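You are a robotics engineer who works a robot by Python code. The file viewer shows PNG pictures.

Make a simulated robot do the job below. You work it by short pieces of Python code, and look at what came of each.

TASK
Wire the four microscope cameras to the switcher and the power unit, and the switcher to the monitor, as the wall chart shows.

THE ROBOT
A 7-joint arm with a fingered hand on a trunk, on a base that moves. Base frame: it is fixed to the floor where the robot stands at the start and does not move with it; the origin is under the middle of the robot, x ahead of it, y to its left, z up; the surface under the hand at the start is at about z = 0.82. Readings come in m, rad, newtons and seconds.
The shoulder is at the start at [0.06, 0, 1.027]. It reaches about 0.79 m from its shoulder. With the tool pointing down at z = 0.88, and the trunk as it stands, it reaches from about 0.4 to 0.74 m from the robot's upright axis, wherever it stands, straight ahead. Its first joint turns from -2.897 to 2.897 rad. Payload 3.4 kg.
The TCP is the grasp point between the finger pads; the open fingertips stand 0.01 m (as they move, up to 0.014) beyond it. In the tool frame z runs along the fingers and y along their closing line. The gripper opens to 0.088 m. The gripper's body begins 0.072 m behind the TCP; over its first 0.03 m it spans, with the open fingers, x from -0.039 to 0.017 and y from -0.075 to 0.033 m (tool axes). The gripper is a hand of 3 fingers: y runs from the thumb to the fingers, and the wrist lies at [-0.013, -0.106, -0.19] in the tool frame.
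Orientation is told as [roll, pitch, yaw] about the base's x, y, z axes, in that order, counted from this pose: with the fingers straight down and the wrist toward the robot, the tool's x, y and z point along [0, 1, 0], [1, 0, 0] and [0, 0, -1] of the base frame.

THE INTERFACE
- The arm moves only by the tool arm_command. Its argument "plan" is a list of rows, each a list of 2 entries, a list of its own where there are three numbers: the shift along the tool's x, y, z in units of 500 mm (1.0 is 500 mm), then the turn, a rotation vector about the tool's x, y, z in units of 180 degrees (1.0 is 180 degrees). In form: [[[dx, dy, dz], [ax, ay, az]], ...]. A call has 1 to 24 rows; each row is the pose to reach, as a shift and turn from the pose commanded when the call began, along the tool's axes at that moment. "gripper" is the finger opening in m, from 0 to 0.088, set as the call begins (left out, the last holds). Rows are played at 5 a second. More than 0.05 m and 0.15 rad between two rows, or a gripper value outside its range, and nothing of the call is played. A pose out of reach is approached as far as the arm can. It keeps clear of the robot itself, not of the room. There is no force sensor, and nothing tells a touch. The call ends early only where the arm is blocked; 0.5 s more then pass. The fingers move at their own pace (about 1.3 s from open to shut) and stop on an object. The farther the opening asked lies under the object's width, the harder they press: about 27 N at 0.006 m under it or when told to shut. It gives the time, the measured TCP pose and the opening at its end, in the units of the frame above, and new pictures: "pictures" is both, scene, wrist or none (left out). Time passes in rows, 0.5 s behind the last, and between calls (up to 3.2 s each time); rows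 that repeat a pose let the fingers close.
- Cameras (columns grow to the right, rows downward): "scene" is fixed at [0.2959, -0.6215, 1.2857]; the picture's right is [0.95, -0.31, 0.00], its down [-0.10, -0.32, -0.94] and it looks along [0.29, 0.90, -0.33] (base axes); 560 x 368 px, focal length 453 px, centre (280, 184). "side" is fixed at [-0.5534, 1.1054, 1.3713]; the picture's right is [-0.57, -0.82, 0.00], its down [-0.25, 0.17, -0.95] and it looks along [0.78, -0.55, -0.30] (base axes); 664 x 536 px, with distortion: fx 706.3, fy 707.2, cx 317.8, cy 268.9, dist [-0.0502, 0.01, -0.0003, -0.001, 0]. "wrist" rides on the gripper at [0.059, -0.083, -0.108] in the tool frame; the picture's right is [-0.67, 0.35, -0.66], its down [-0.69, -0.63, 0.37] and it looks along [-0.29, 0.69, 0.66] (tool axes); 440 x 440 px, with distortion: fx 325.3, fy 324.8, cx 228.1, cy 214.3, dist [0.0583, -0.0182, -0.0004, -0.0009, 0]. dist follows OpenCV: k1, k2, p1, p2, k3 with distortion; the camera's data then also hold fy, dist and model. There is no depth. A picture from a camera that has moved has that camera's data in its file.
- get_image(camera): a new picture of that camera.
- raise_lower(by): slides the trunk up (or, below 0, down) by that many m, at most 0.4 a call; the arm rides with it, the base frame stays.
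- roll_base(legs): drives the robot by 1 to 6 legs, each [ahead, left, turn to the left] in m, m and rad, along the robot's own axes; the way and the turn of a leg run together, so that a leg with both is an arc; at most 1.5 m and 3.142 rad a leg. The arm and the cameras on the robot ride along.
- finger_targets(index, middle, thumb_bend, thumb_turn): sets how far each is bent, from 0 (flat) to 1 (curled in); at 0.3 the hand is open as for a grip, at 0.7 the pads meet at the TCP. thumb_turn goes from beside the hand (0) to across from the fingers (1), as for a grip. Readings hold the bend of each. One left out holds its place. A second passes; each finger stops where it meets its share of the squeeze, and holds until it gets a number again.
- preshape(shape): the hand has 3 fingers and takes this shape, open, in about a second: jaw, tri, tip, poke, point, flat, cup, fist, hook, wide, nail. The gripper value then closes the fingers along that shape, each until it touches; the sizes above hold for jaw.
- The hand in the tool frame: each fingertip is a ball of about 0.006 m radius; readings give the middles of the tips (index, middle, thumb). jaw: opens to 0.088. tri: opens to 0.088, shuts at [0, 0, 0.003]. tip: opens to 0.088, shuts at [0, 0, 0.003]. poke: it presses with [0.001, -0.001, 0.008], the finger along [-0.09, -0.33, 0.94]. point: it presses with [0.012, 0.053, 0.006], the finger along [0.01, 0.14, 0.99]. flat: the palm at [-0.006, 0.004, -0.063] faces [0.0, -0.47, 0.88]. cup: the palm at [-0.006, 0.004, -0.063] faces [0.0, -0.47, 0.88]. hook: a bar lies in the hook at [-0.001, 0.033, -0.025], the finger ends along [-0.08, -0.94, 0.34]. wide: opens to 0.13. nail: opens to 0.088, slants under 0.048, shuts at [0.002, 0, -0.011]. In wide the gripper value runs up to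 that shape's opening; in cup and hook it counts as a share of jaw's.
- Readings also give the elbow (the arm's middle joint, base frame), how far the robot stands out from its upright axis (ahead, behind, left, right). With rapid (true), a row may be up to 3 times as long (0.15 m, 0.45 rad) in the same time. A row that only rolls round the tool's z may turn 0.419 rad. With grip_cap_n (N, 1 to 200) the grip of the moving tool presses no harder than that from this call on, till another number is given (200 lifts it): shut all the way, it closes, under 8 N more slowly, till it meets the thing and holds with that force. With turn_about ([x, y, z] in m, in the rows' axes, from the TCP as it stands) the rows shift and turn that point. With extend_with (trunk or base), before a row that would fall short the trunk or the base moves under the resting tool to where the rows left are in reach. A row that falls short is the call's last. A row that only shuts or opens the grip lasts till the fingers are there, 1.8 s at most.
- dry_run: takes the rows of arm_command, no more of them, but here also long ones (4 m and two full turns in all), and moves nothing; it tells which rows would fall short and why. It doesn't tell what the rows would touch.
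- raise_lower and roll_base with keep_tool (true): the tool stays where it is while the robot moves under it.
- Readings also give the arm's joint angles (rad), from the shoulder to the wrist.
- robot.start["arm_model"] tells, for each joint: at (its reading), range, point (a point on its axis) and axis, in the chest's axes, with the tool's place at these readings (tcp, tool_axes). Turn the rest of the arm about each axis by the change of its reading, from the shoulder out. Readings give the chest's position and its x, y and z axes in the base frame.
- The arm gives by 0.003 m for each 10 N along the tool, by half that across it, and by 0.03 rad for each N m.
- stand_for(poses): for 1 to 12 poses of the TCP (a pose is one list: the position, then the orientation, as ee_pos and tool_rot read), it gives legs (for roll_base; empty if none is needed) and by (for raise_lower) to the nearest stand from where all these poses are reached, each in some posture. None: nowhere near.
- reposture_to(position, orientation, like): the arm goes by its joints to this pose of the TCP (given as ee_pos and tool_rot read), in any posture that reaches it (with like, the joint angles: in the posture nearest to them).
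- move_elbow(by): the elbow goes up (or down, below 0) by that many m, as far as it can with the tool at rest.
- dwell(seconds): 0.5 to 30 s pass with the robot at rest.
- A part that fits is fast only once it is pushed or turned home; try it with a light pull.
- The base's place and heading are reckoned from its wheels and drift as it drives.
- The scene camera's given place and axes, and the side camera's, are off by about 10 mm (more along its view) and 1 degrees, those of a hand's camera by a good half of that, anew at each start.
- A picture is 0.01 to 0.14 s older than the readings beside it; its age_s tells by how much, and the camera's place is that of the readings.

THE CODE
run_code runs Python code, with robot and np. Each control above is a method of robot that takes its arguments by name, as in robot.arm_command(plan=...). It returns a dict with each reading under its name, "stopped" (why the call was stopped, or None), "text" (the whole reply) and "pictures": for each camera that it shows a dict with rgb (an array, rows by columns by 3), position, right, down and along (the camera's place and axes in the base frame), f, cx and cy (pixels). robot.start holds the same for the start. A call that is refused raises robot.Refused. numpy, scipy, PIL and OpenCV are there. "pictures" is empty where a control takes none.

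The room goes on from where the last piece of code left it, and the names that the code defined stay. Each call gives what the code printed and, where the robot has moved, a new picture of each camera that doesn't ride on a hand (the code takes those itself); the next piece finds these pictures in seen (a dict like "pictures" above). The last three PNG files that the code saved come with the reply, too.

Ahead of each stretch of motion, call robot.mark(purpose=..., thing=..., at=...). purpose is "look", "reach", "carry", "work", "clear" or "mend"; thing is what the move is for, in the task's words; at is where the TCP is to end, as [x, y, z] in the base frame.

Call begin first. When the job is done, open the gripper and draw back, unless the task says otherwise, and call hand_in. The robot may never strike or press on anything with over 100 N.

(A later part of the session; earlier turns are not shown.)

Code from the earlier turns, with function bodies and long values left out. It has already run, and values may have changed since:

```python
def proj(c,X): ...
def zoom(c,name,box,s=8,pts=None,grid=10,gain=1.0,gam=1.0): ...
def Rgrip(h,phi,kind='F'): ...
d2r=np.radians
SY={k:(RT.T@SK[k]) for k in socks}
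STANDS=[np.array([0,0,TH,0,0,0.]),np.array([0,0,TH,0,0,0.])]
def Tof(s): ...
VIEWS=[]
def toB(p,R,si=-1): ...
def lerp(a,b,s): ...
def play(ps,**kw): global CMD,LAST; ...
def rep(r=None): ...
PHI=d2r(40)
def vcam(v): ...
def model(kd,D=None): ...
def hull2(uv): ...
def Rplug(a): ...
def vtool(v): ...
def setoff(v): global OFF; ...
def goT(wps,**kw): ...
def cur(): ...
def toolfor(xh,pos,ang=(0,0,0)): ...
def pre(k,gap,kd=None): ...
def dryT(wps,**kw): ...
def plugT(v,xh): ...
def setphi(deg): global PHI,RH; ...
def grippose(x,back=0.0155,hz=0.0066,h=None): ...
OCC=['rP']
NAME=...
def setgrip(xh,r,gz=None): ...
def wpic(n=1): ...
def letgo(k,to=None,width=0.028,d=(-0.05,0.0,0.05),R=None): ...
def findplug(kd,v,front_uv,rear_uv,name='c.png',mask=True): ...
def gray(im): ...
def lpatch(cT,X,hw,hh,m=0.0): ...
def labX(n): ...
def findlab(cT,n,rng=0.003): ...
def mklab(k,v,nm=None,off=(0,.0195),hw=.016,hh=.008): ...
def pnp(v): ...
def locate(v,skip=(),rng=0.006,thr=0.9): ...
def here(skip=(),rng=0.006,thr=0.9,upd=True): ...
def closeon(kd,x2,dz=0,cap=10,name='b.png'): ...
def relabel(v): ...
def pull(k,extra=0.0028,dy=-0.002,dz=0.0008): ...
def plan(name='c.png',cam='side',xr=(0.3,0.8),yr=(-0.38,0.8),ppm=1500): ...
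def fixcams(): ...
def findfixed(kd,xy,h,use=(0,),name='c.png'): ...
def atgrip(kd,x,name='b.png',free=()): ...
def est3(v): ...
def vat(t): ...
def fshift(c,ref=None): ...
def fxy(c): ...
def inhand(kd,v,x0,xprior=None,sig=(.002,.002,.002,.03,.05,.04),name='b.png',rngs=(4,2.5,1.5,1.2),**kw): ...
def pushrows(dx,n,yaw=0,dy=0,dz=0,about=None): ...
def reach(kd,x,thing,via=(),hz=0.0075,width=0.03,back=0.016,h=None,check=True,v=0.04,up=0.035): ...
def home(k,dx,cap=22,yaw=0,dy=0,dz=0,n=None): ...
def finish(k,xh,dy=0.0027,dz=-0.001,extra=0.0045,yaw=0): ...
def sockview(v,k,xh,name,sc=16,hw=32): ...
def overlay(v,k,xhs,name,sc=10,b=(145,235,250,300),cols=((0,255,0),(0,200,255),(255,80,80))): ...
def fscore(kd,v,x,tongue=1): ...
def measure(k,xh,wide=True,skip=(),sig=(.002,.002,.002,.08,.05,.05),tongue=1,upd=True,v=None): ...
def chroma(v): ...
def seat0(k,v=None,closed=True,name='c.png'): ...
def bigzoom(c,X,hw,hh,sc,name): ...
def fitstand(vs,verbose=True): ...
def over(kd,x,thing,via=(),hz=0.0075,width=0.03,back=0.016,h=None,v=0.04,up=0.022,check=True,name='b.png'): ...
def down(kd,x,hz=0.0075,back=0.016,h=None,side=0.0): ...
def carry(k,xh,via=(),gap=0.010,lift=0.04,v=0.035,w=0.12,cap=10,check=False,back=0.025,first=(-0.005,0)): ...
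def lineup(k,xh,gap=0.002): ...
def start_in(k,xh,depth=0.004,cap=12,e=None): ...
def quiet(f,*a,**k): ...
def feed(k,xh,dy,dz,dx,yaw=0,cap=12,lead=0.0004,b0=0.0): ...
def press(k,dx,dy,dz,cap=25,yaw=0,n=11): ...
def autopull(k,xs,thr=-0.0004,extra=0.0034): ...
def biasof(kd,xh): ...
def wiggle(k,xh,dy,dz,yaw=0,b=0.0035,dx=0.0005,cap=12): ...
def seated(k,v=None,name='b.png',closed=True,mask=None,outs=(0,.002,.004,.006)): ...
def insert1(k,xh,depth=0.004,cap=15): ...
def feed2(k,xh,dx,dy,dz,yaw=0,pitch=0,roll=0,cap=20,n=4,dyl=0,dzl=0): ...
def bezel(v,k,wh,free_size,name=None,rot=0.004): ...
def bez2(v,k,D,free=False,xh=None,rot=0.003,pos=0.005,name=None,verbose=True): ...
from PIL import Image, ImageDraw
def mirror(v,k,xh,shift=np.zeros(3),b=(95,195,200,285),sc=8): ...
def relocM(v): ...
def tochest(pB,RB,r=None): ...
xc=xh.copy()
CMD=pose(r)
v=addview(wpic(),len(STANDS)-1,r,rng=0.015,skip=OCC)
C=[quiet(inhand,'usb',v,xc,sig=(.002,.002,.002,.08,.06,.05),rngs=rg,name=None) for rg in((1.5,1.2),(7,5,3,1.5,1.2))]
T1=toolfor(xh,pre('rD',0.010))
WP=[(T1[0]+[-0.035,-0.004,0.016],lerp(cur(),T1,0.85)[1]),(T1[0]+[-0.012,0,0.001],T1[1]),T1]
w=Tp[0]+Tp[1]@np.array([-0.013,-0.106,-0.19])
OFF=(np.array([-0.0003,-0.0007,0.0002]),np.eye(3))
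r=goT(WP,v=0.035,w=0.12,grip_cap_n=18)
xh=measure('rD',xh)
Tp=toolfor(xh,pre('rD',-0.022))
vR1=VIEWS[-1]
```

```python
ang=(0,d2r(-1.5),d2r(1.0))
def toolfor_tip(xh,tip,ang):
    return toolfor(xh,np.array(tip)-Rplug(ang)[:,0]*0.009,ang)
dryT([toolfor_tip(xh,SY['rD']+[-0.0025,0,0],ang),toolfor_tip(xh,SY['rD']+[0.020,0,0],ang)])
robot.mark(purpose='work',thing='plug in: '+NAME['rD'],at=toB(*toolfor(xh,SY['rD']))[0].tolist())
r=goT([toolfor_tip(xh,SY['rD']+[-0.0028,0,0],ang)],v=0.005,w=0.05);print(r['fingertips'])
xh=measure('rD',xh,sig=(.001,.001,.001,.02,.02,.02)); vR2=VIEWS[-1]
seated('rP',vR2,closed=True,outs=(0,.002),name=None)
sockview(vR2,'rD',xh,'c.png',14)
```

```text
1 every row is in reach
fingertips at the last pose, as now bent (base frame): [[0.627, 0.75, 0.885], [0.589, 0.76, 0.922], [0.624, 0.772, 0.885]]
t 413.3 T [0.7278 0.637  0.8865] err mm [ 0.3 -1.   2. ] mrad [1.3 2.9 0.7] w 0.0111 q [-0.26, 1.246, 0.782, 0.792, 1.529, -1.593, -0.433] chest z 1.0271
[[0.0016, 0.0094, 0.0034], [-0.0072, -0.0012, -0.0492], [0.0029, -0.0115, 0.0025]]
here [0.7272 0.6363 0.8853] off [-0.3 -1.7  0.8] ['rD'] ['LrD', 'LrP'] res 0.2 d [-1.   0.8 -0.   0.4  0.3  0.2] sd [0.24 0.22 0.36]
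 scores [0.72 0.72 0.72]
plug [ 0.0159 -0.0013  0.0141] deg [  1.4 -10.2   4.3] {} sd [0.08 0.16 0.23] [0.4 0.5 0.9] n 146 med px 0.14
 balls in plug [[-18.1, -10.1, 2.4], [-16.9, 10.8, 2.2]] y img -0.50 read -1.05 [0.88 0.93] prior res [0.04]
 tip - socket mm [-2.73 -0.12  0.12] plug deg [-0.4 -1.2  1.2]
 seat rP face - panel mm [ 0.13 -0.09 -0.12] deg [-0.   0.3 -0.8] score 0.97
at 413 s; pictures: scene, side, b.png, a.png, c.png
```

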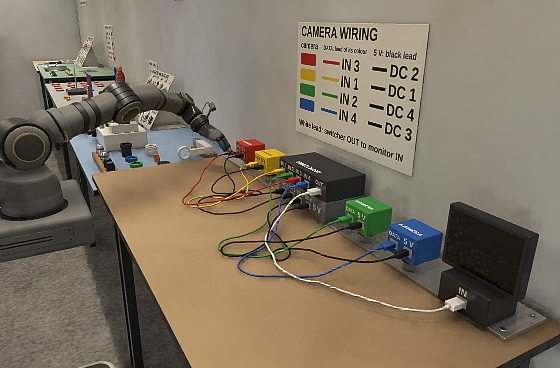

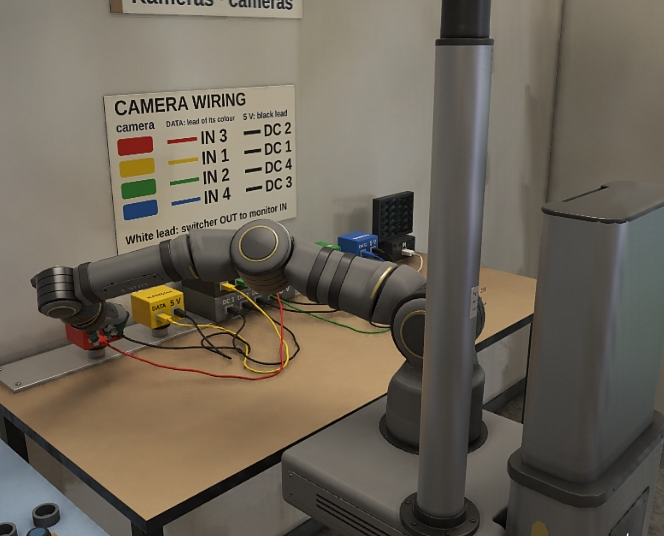

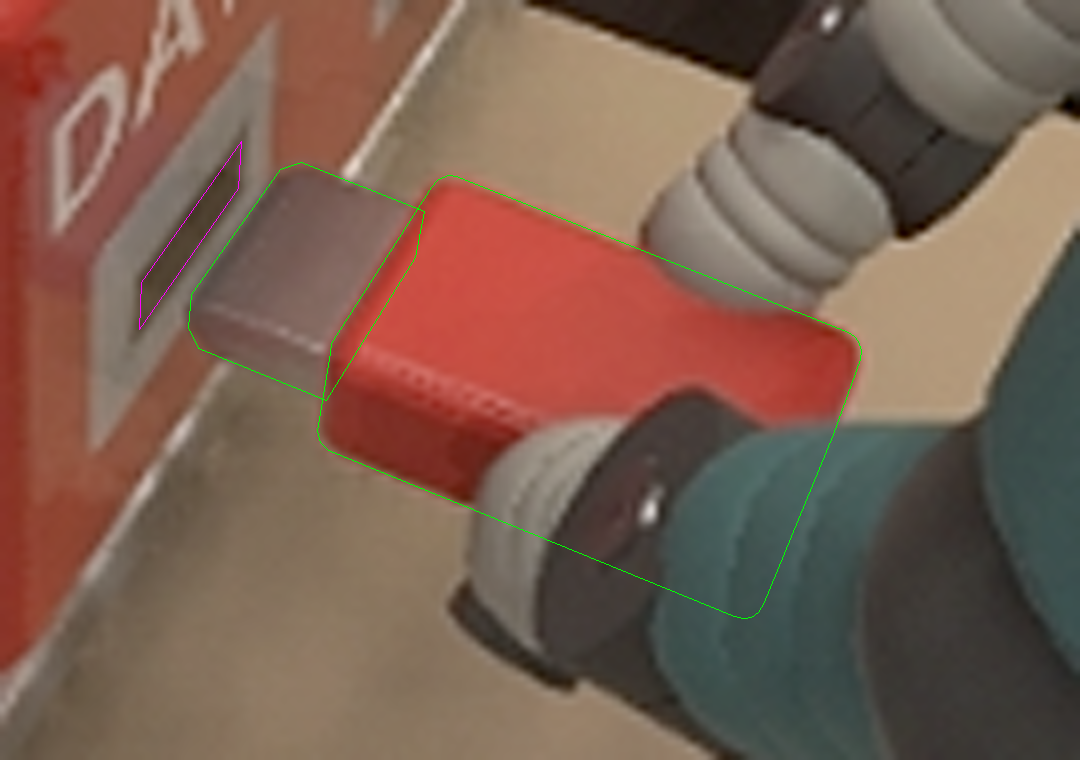

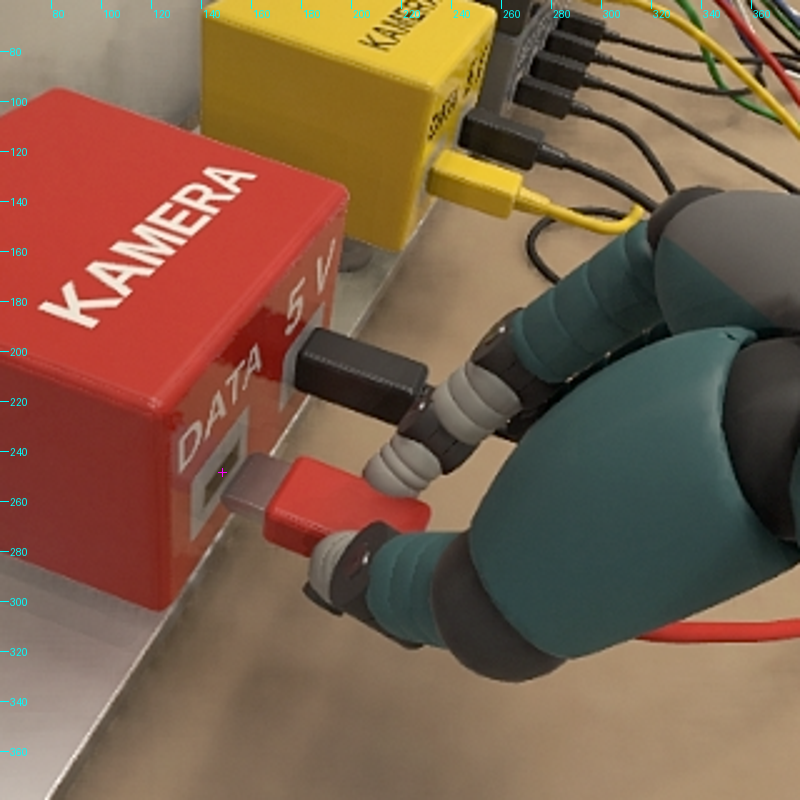

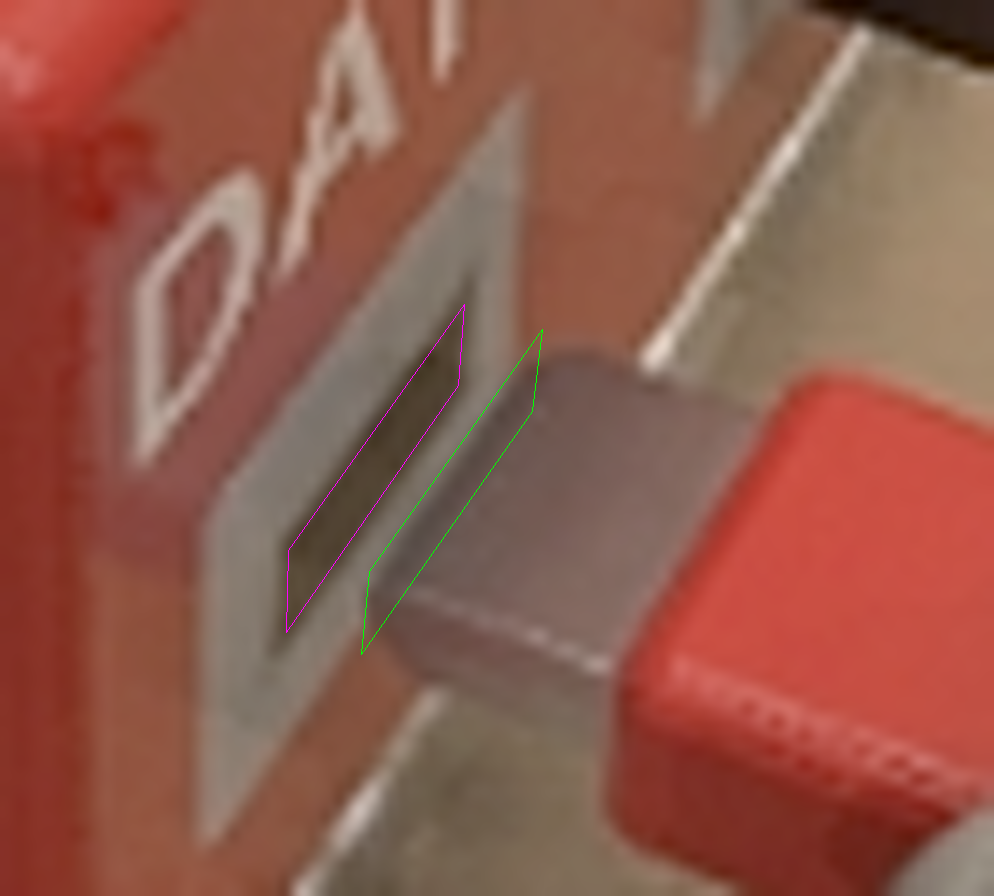

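```python
Rr=Tof(STANDS[-1])[0]
ps=[(CMD[0]+Rr@np.array(d)*1e-3,CMD[1]) for d in[(1.4,0.0,-0.15),(3.0,0.0,-0.15),(4.8,0.0,-0.2),(6.7,0.1,-0.3)]]
r=play(ps,grip_cap_n=18);rep();print(r['fingertips'])
xh=measure('rD',xh,skip=('rD',),tongue=0,upd=False,sig=(.002,.002,.002,.06,.04,.04));print(' give',((vtool(VIEWS[-1])[0]-cur()[0])*1e3).round(1))
sockview(VIEWS[-1],'rD',xh,'c.png',14)
```

```text
t 414.5 T [0.7326 0.6374 0.8852] err mm [-1.5 -0.7  1. ] mrad [ 1.3  2.9 -1.3] w 0.0111 q [-0.281, 1.276, 0.775, 0.719, 1.524, -1.588, -0.469] chest z 1.0271
[[0.0016, 0.0094, 0.0034], [-0.0072, -0.0012, -0.0492], [0.001, -0.0115, 0.0018]]
here [0.7331 0.6361 0.8857] off [-0.3 -1.7  0.8] [] ['LrD', 'LrP'] res 0.21 d [-0.   0.3  0.4  0.2 -0.5  0.3] sd [0.22 0.22 0.46]
 scores [0.8 0.8 0.8]
plug [ 0.015  -0.0013  0.014 ] deg [ 1.2 -9.   4.8] {} sd [0.18 0.27 0.36] [0.7 1.  1.5] n 95 med px 0.16
 balls in plug [[-17.2, -10.1, 2.5], [-18.1, 10.8, 1.7]] y img -0.36 read -1.05 [0.87 0.94] prior res [0.]
 tip - socket mm [ 2.28 -0.57 -0.14] plug deg [-0.8 -0.1  1.6]
 give [-0.8 -0.4  0.6]
at 415 s; pictures: scene, side, b.png, a.png, c.png
```

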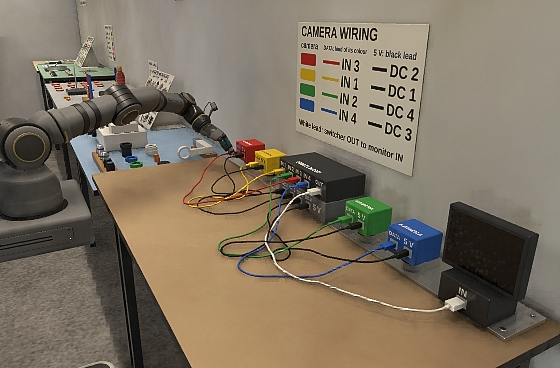

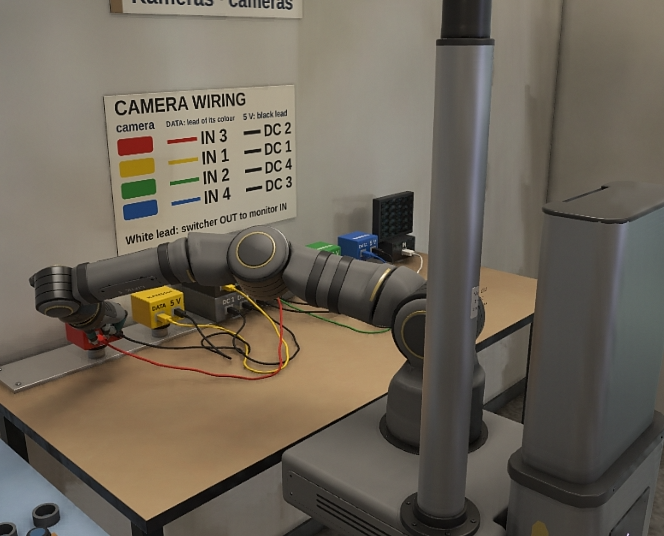

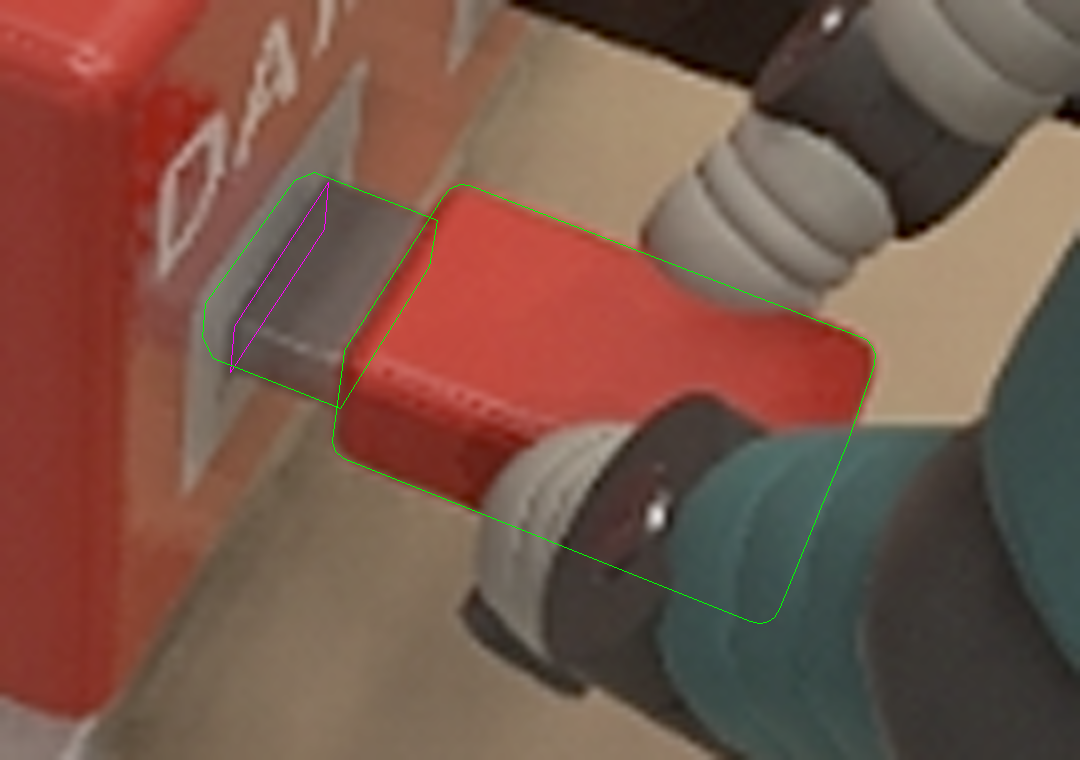

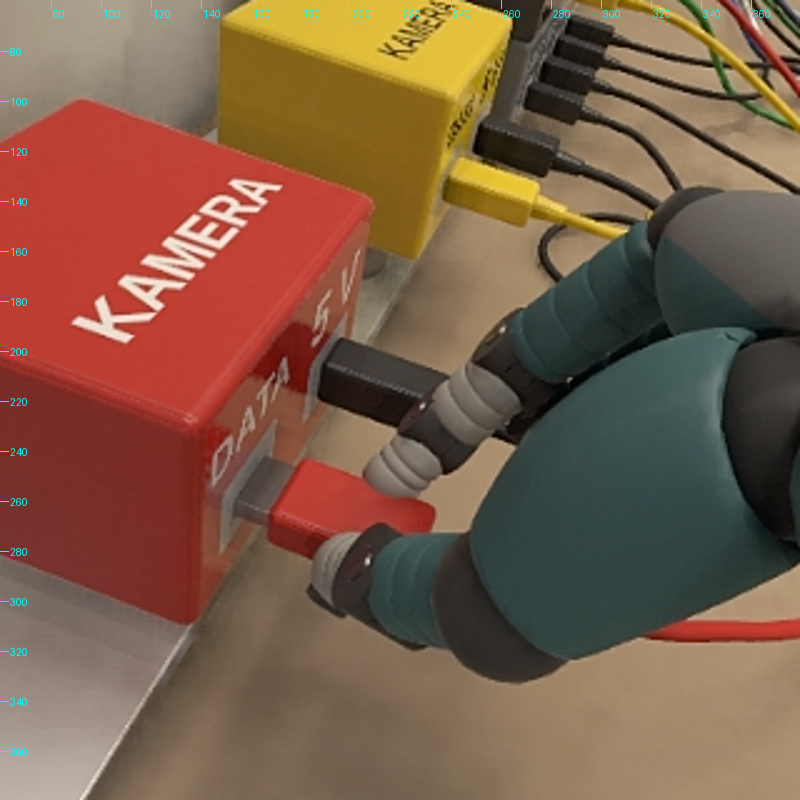

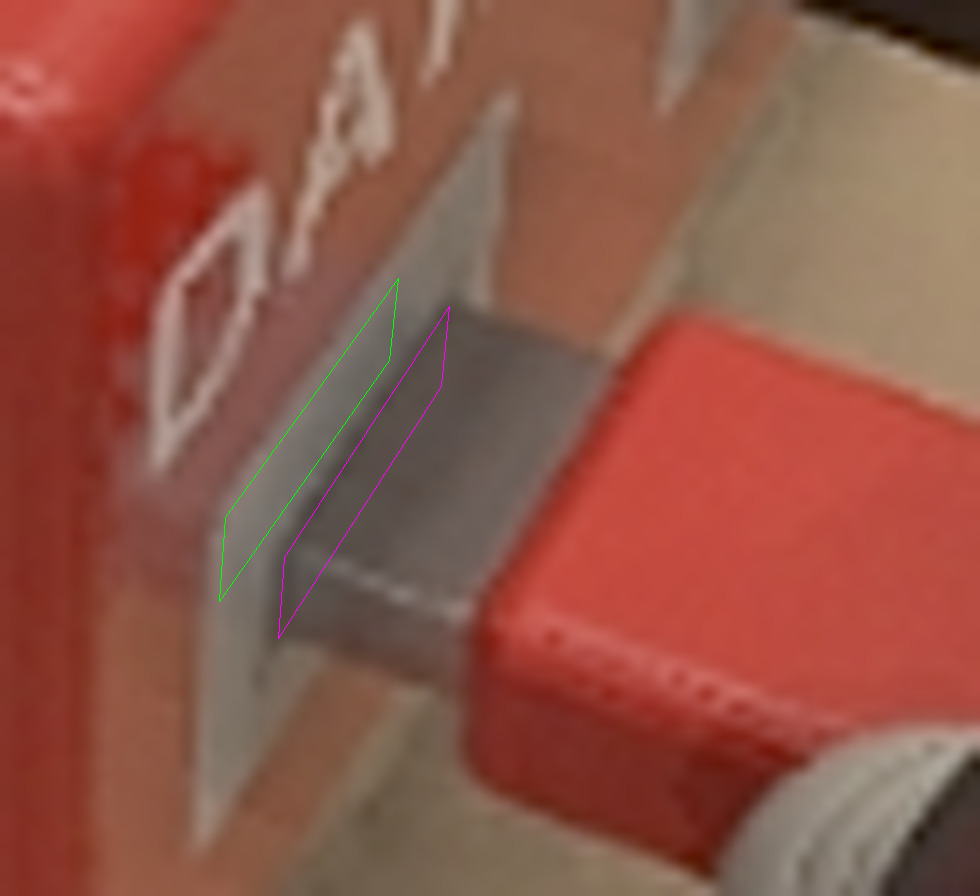

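```python
xs=press('rD',0.0068+0.0058,dy=0.0011,dz=-0.0010)
if VIEWS[-1]['l']: xs=autopull('rD',xs,extra=0.004)
```

```text
t 416.9 T [0.7431 0.6391 0.8864] err mm [-3.7 -0.1  3.2] mrad [ 1.3  3.9 -2.4] w 0.0096 q [-0.347, 1.351, 0.764, 0.531, 1.513, -1.585, -0.562] chest z 1.0279
[[0.0, 0.01, 0.0036], [-0.0072, -0.0012, -0.0492], [-0.001, -0.0106, 0.0019]]
here [0.7419 0.6364 0.8857] off [-0.3 -1.7  0.8] [] [] res 0 d [0. 0. 0. 0. 0. 0.] sd [0.8 0.8 0.8]
 tips - socket [[-16.5, -10.7, 1.1], [-17.5, 10.0, 0.7]] give [-4.6 -1.1  1.7]
 seat rD face - panel mm [-0.68 -0.43 -0.2 ] deg [-0.6 -0.6  3.4] score 0.95
at 417 s; pictures: scene, side, a.png, b.png
```

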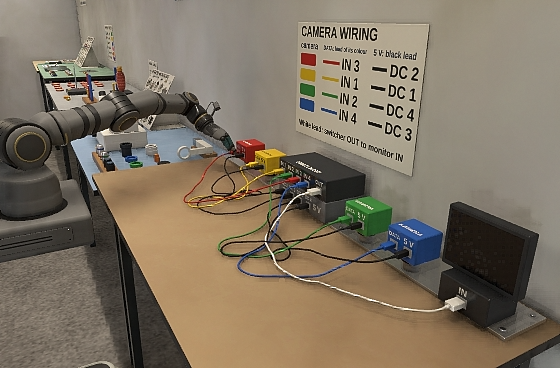

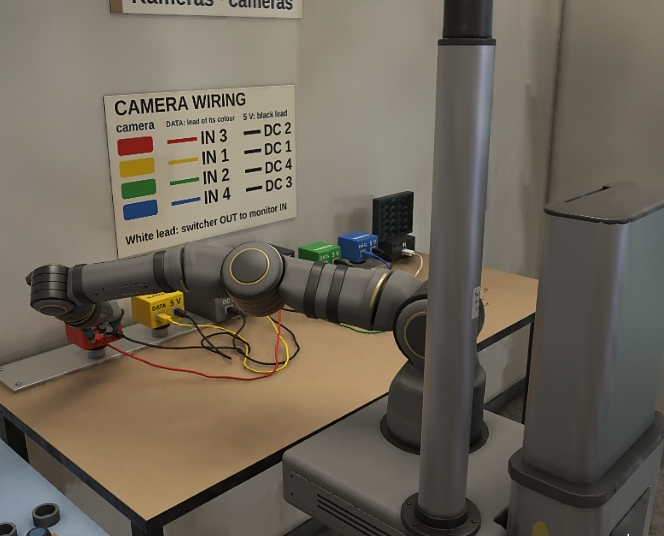

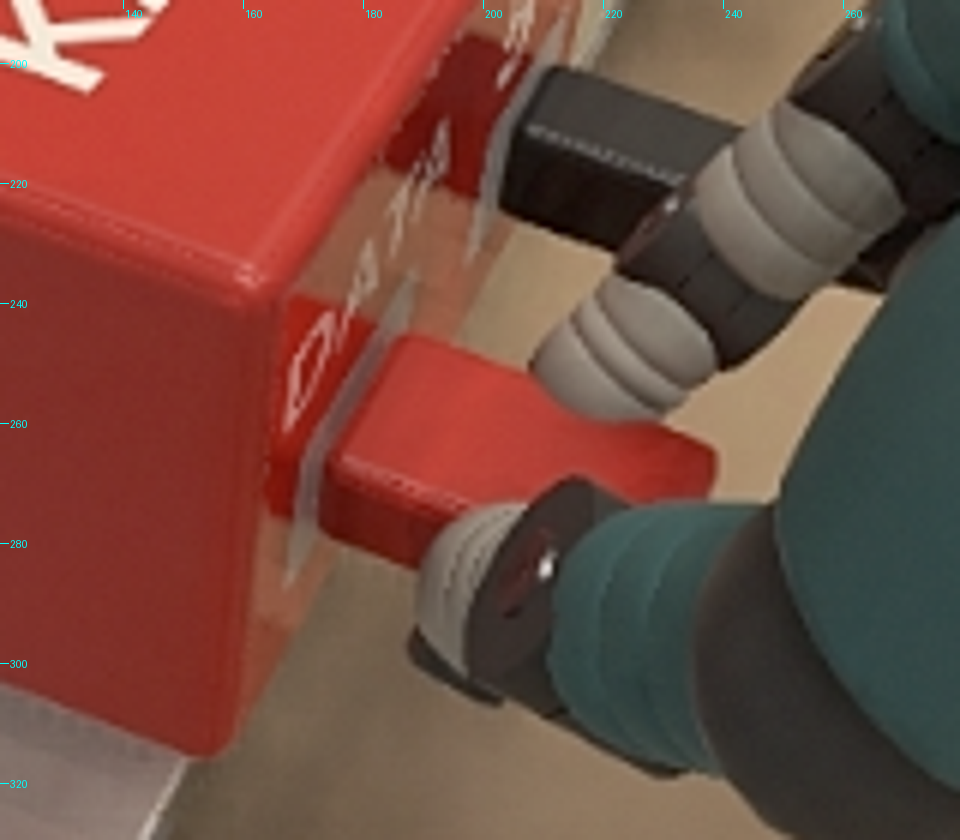

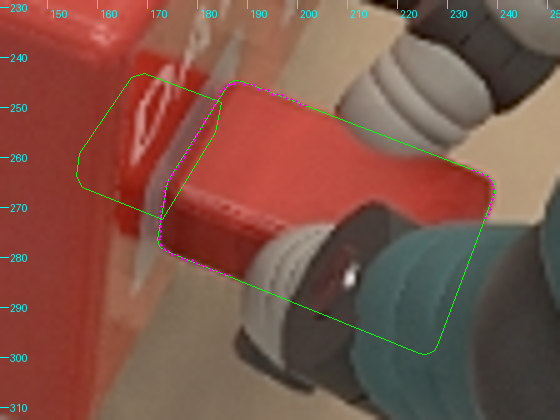

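```python
v=VIEWS[-1]
for k in ('rP','yD','yP'): seated(k,v,closed=True,outs=(0,.002),name='a.png' if k=='rP' else None)
for n in ('LrD','LrP'): print(findlab(vcam(v),n,0.005))
```

```text
seat rP face - panel mm [-0.6  -0.25 -0.02] deg [-0.3 -0.1  0.8] score 1.0
 seat yD face - panel mm [-0.53 -0.09 -0.11] deg [-0.7 -0.   2. ] score 0.93
 seat yP face - panel mm [-0.79 -0.03  0.05] deg [-3.5 -0.7  2.4] score 0.87
(array([182.4236, 231.5532]), 0.7148001194000244, np.float64(-0.002697454530745745), np.float64(-0.002781279195100069), np.float64(0.5014434459566786))
(array([211.5745, 183.9844]), 0.7438945770263672, np.float64(-0.0036433993354439737), np.float64(-0.0025022085406817495), np.float64(0.34621741097448644))
at 417 s; pictures: a.png
```

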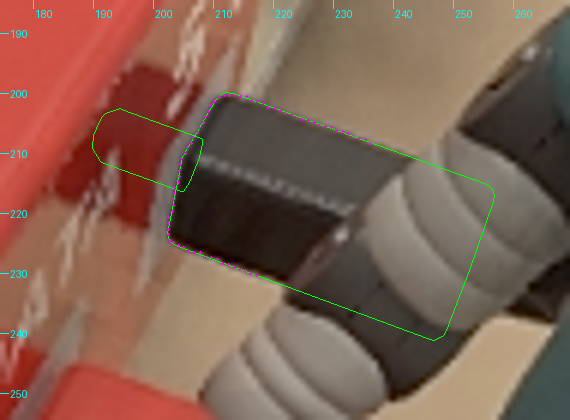

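```python
xs=pull('rD',extra=0.0036,dy=-0.0009,dz=0.0013)
v=VIEWS[-1]
for k in ('rP','yD'): seated(k,v,closed=True,outs=(0,.002),name=None)
print('PULLED give',((vtool(v)[0]-cur()[0])*1e3).round(1))
```

```text
t 417.9 T [0.7399 0.6369 0.8869] err mm [ 1.2 -1.4  2.4] mrad [-2.9 -0.9  0.9] w 0.011 q [-0.307, 1.304, 0.768, 0.646, 1.517, -1.585, -0.508] chest z 1.0255
[[0.0, 0.01, 0.0036], [-0.0072, -0.0012, -0.0492], [0.0019, -0.0134, 0.0026]]
here [0.7393 0.6357 0.8852] off [-0.3 -1.7  0.8] [] [] res 0 d [0. 0. 0. 0. 0. 0.] sd [0.8 0.8 0.8]
 seat rD face - panel mm [-0.4  -0.18 -0.42] deg [ 0.3 -1.8  3.2] score 0.91
 seat rP face - panel mm [-0.31 -0.1  -0.24] deg [-0.1  0.1  0.4] score 1.0
 seat yD face - panel mm [-0.22  0.   -0.28] deg [-1.6  0.7  1.8] score 0.9
PULLED give [ 1.  -0.9 -0.1]
at 418 s; pictures: scene, side, a.png, b.png
```

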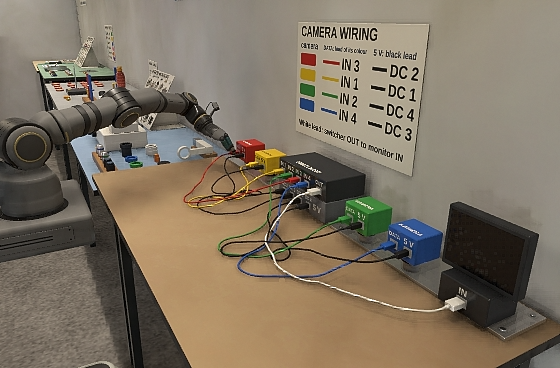

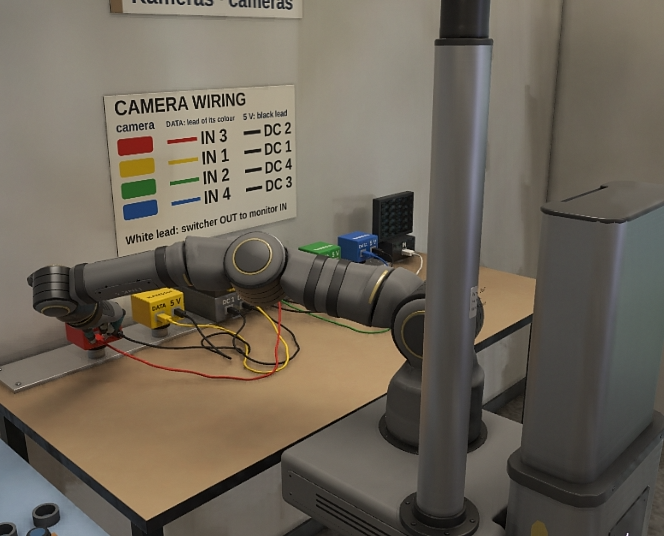

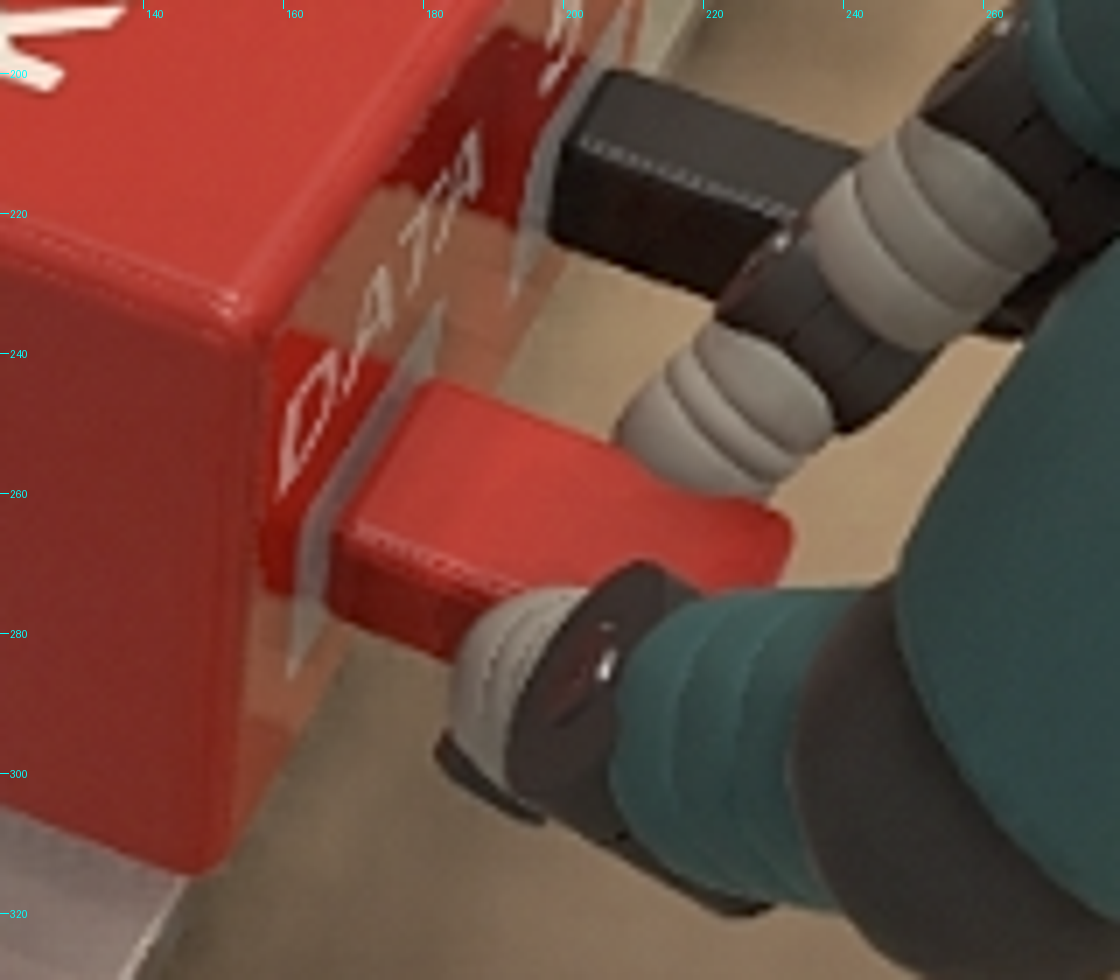

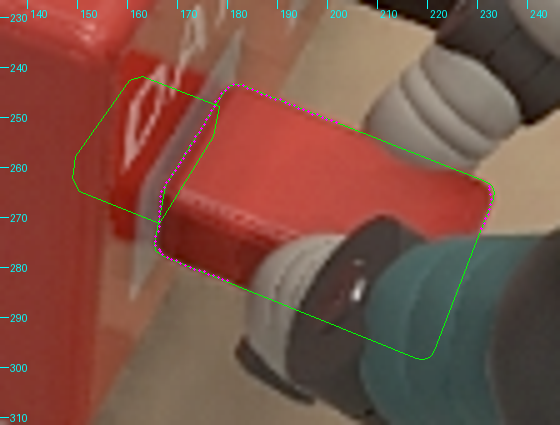

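```python
v=letgo('rD',d=(-0.06,-0.005,0.06),width=0.026,R=Rgrip(d2r(5),PHI))
for k in ('rP','yD','yP','IN1','DC1'): seated(k,v,closed=False,outs=(0,.002),name=None)
```

```text
t 420.2 T [0.6778 0.6308 0.9463] err mm [-0.9 -2.5  1.8] mrad [-1.  -1.  -1.8] w 0.0282 q [-0.005, 0.853, 0.881, 1.471, 1.531, -1.475, -0.131] chest z 1.0265
here [0.6792 0.6307 0.9453] off [ 0.6 -2.7  0.8] [] ['LrD', 'LrP', 'LyD', 'LyP'] res 0.13 d [-0.2  1.9  0.1  0.5  0.5 -0.8] sd [0.38 0.3  0.34]
 seat rD face - panel mm [-0.19 -0.01 -0.21] deg [-0.9  1.7 -2.3] score 0.83
 seat rP face - panel mm [-0.02  0.06  0.13] deg [ 0.3 -0.1 -0.3] score 0.93
 seat yD face - panel mm [-0.06  0.01 -0.17] deg [0.4 0.1 2.1] score 0.84
 seat yP face - panel mm [-0.02  0.04 -0.22] deg [-2.5 -0.3  2.5] score 0.88
 seat IN1 face - panel mm [-0.26  0.11 -0.26] deg [-1.7  0.7 -1.5] score 0.86
 seat DC1 face - panel mm [ 0.05  0.02 -0.02] deg [-1.8 -1.   2.1] score 0.87
at 420 s; pictures: scene, side, a.png, b.png
```

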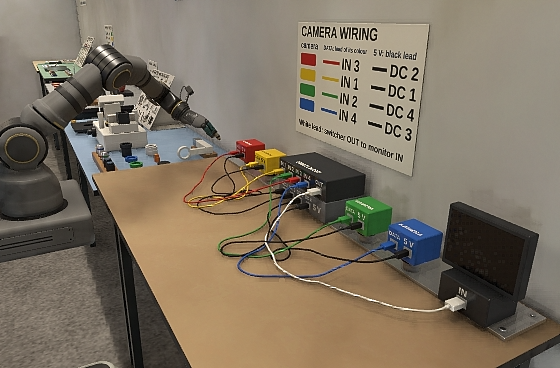

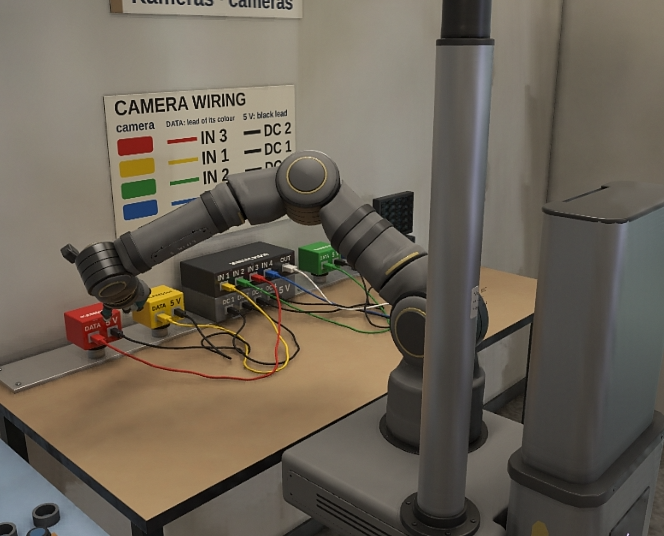

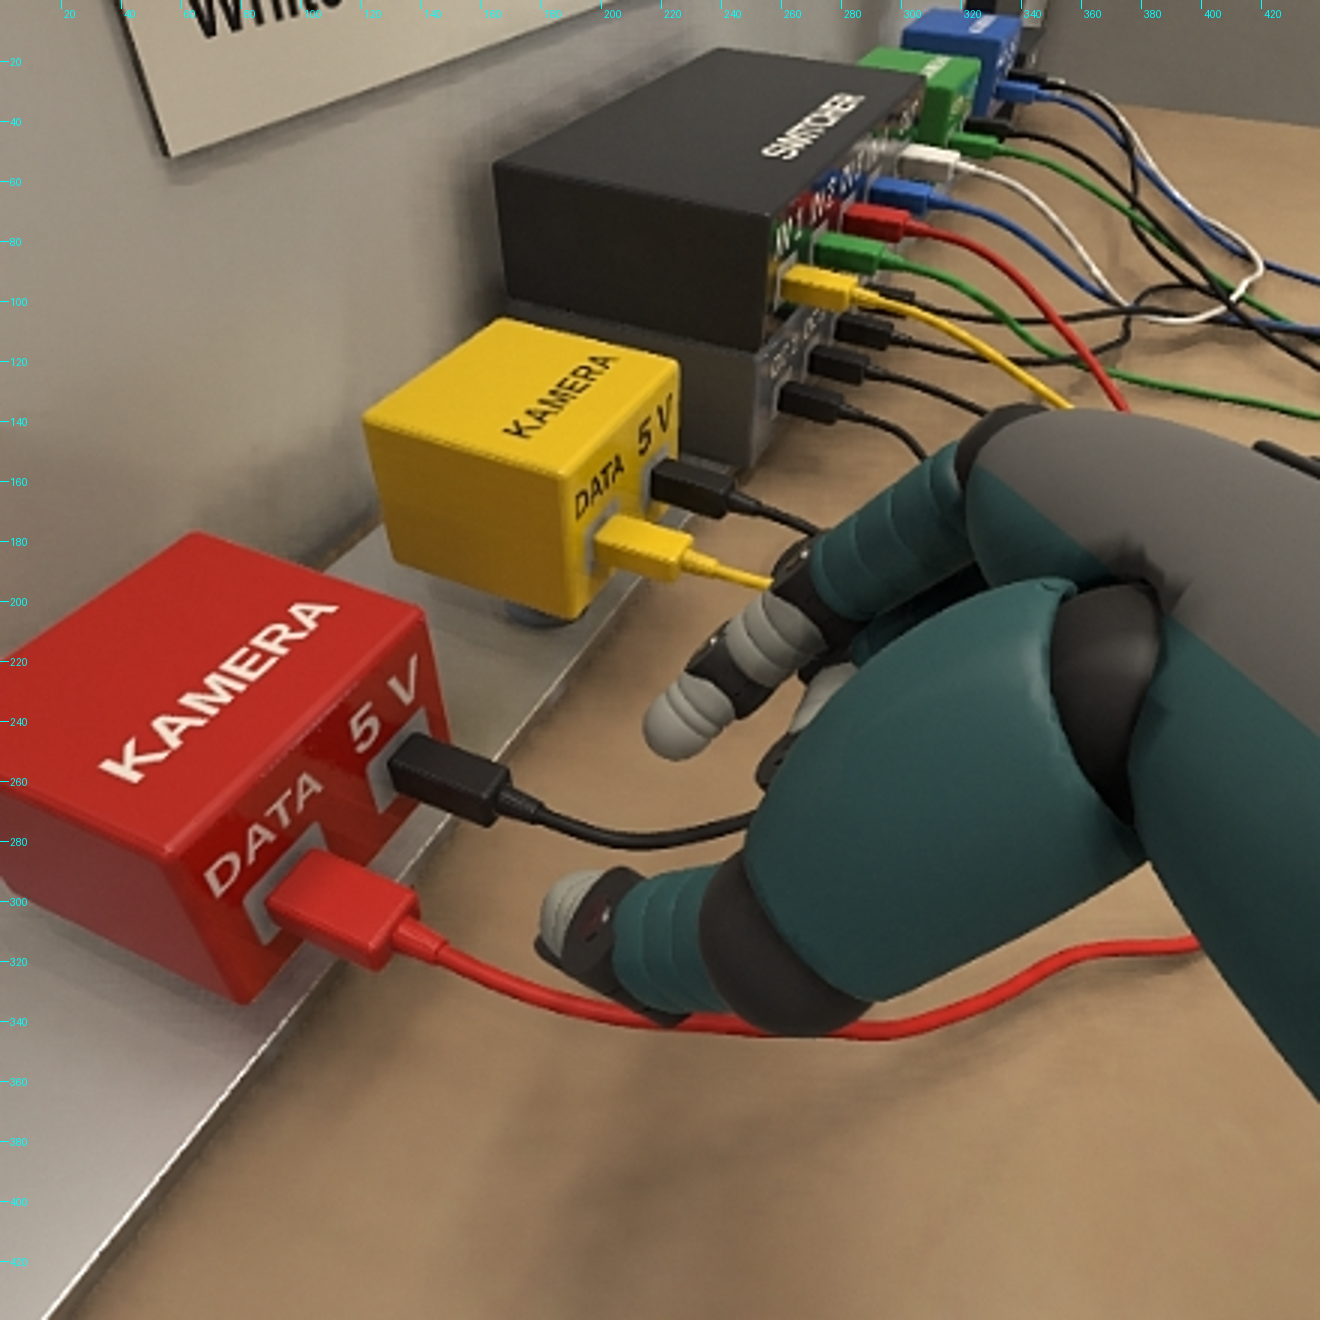

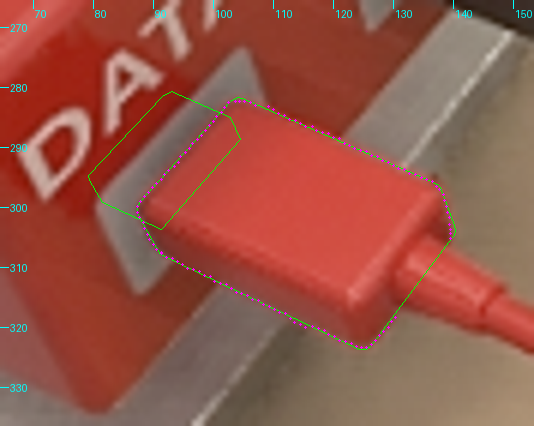

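```python
for k in ('IN2','IN3','IN4','OUT','DC2','DC3'): seated(k,v,closed=False,outs=(0,.002),name=None)
P=(np.array([0.585,0.40,1.01]),Rgrip(d2r(14),PHI))
dryT([P])
robot.mark(purpose='clear',thing='the wired cameras, switcher and monitor',at=toB(*P)[0].tolist())
r=goT([P],v=0.04,gripper=0.088)
v=here(skip=OCC);zoom(v['c'],'a.png',(0,0,440,440),3,grid=20)
for k in ('yD','yP','IN1','IN2','IN3','IN4','OUT','DC1','DC2','DC3','DC4','gD','gP'):
    uv=proj(vcam(v),SY[k])[0]
    if 15<uv[0]<400 and 15<uv[1]<410: seated(k,v,closed=False,outs=(0,.002),name=None)
```

```text
seat IN2 face - panel mm [ 0.28  0.18 -0.48] deg [ 1.2  0.2 -4.3] score 0.88
 seat IN3 face - panel mm [ 0.27 -0.03  0.03] deg [ 1.3 -0.1 -1.3] score 0.92
 seat IN4 face - panel mm [ 0.   -0.25  0.75] deg [ 1.2 -1.8  3. ] score 0.89
 seat OUT face - panel mm [-0.01  0.19 -0.5 ] deg [-0.7 -1.1 -6.9] score 0.84
 seat DC2 face - panel mm [ 0.02 -0.04  0.02] deg [-0.8  0.1  1.2] score 0.94
 seat DC3 face - panel mm [-0.14 -0.07  0.07] deg [-0.4 -0.9  1.6] score 0.97
8 every row is in reach
fingertips at the last pose, as now bent (base frame): [[0.509, 0.483, 1.008], [0.469, 0.49, 1.036], [0.493, 0.519, 1.009]]
t 423.0 T [0.5842 0.4004 1.0115] err mm [-0.3 -2.3  2.3] mrad [-3.7  3.  -3.4] w 0.0823 q [0.948, -0.216, 0.922, 2.286, 2.073, -0.384, -0.625] chest z 1.0264
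here [0.5839 0.4004 1.0106] off [-0.6 -2.3  1.5] [] ['LIN1', 'LIN2', 'LIN3', 'LIN4', 'LOUT'] res 0.13 d [-0.7 -0.4 -0.2 -0.3  0.4 -0.3] sd [0.39 0.38 0.43]
 seat IN1 face - panel mm [-0.68  0.13 -0.1 ] deg [-2.1  0.6  2. ] score 0.86
 seat IN2 face - panel mm [-0.14  0.19 -0.05] deg [ 0.5 -1.2 -0.2] score 0.68
 seat IN3 face - panel mm [-0.18  0.05 -0.03] deg [-1.1  1.   1.3] score 0.9
 seat IN4 face - panel mm [-0.06  0.06 -0.11] deg [-0.5  0.9 -0.7] score 0.84
 seat OUT face - panel mm [-0.03  0.26 -0.21] deg [-1.5  0.8  0.5] score 0.79
 seat DC1 face - panel mm [-0.1   0.12 -0.08] deg [-3.4  0.2  1.7] score 0.73
 seat DC2 face - panel mm [ 0.05  0.1  -0.09] deg [-1.3 -0.3 -0.3] score 0.76
 seat DC3 face - panel mm [-0.57  0.23 -0.15] deg [ 2.9  3.4 -0.4] score 0.66
 seat DC4 face - panel mm [-0.2   0.1  -0.03] deg [ 0.9 -0.6  0.1] score 0.76
 seat gD face - panel mm [ 0.39  0.16 -0.19] deg [-1.7 -0.1  1.3] score 0.86
 seat gP face - panel mm [ 0.17  0.08 -0.18] deg [-0.7  0.6  1.5] score 0.84
at 423 s; pictures: scene, side, a.png
```

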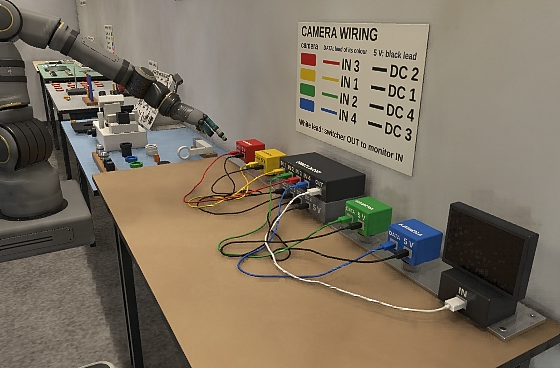

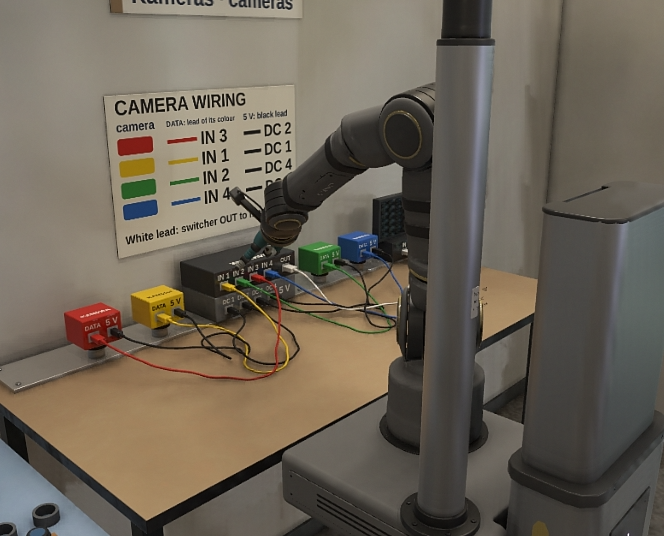

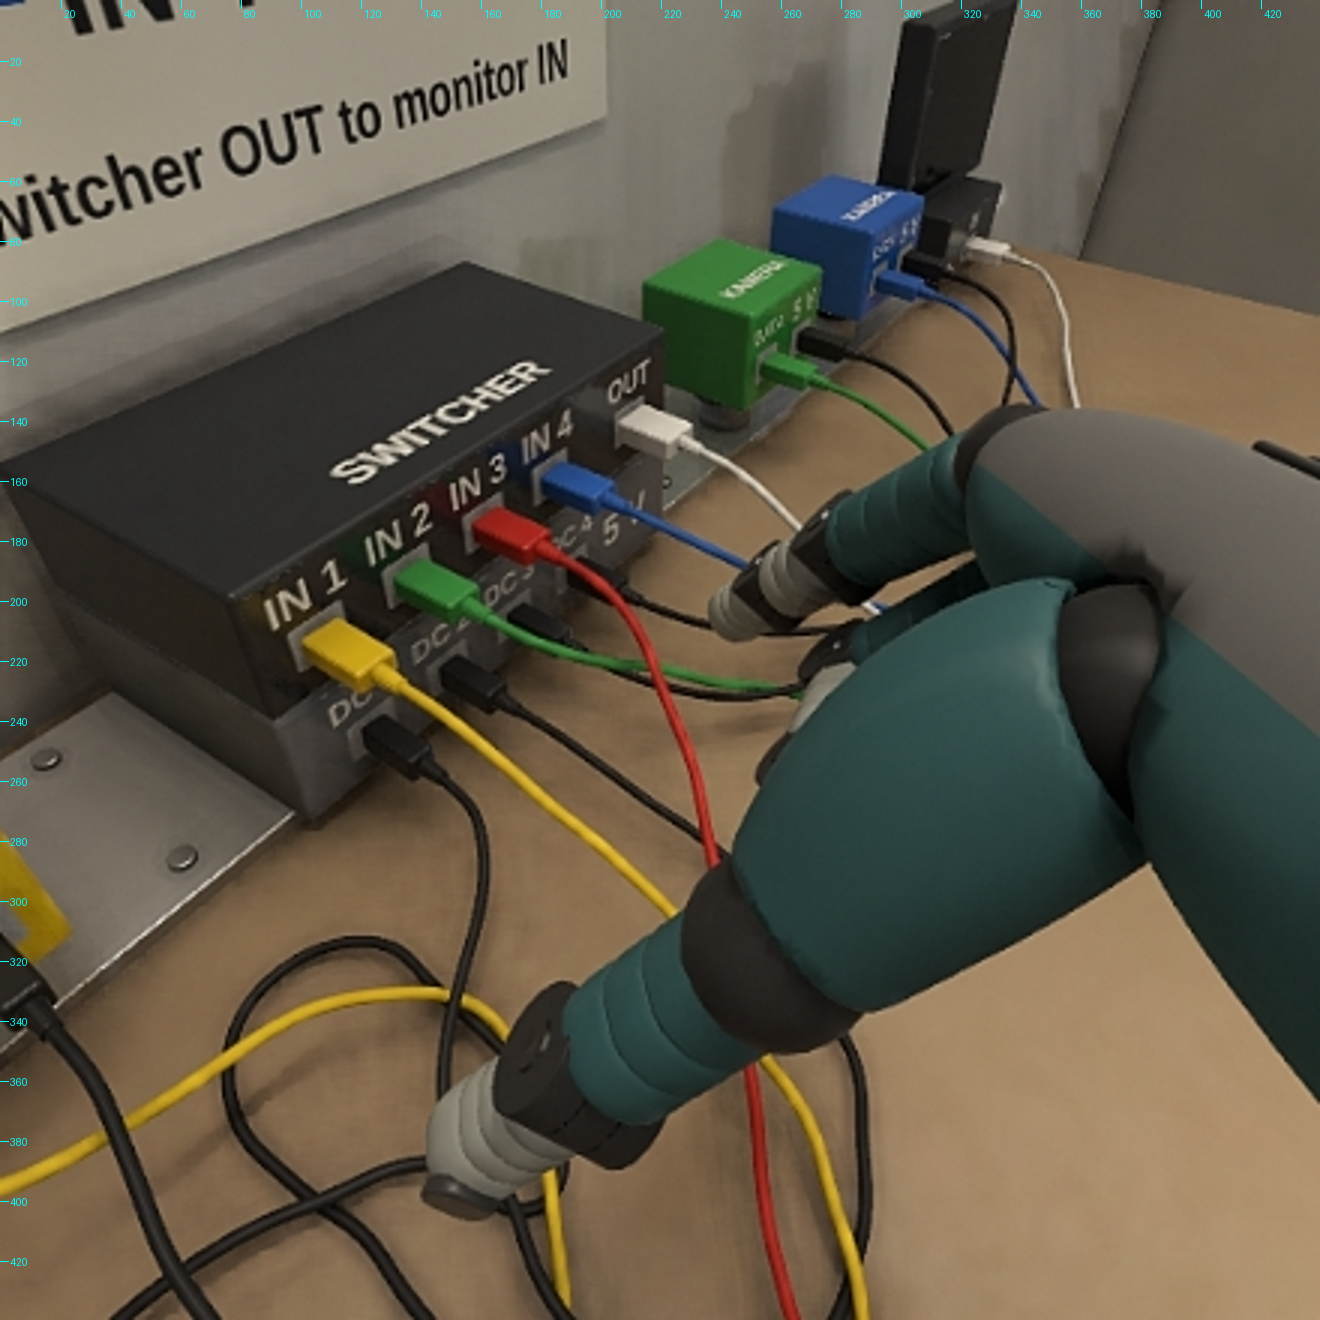

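```python
vF=v
ims=[]
for k in ('IN1','IN2','IN3','IN4'):
    c=vcam(vF);u=proj(c,SY[k]-[0.012,0,0])[0];b=(int(u[0]-28),int(u[1]-22),int(u[0]+28),int(u[1]+22));sc=13
    im=zoom(c,None,b,sc,gam=0.75);d=ImageDraw.Draw(im)
    H=(hull2(proj(c,model('usb')[0]+SY[k]))-b[:2]+.5)*sc;d.polygon([tuple(h) for h in H],outline=(255,0,255));ims.append(im)
W_,H_=ims[0].size;im=Image.new('RGB',(W_*2,H_*2))
for i,a in enumerate(ims): im.paste(a,((i%2)*W_,(i//2)*H_))
im.save('a.png')
```

```text
at 423 s; pictures: a.png
```

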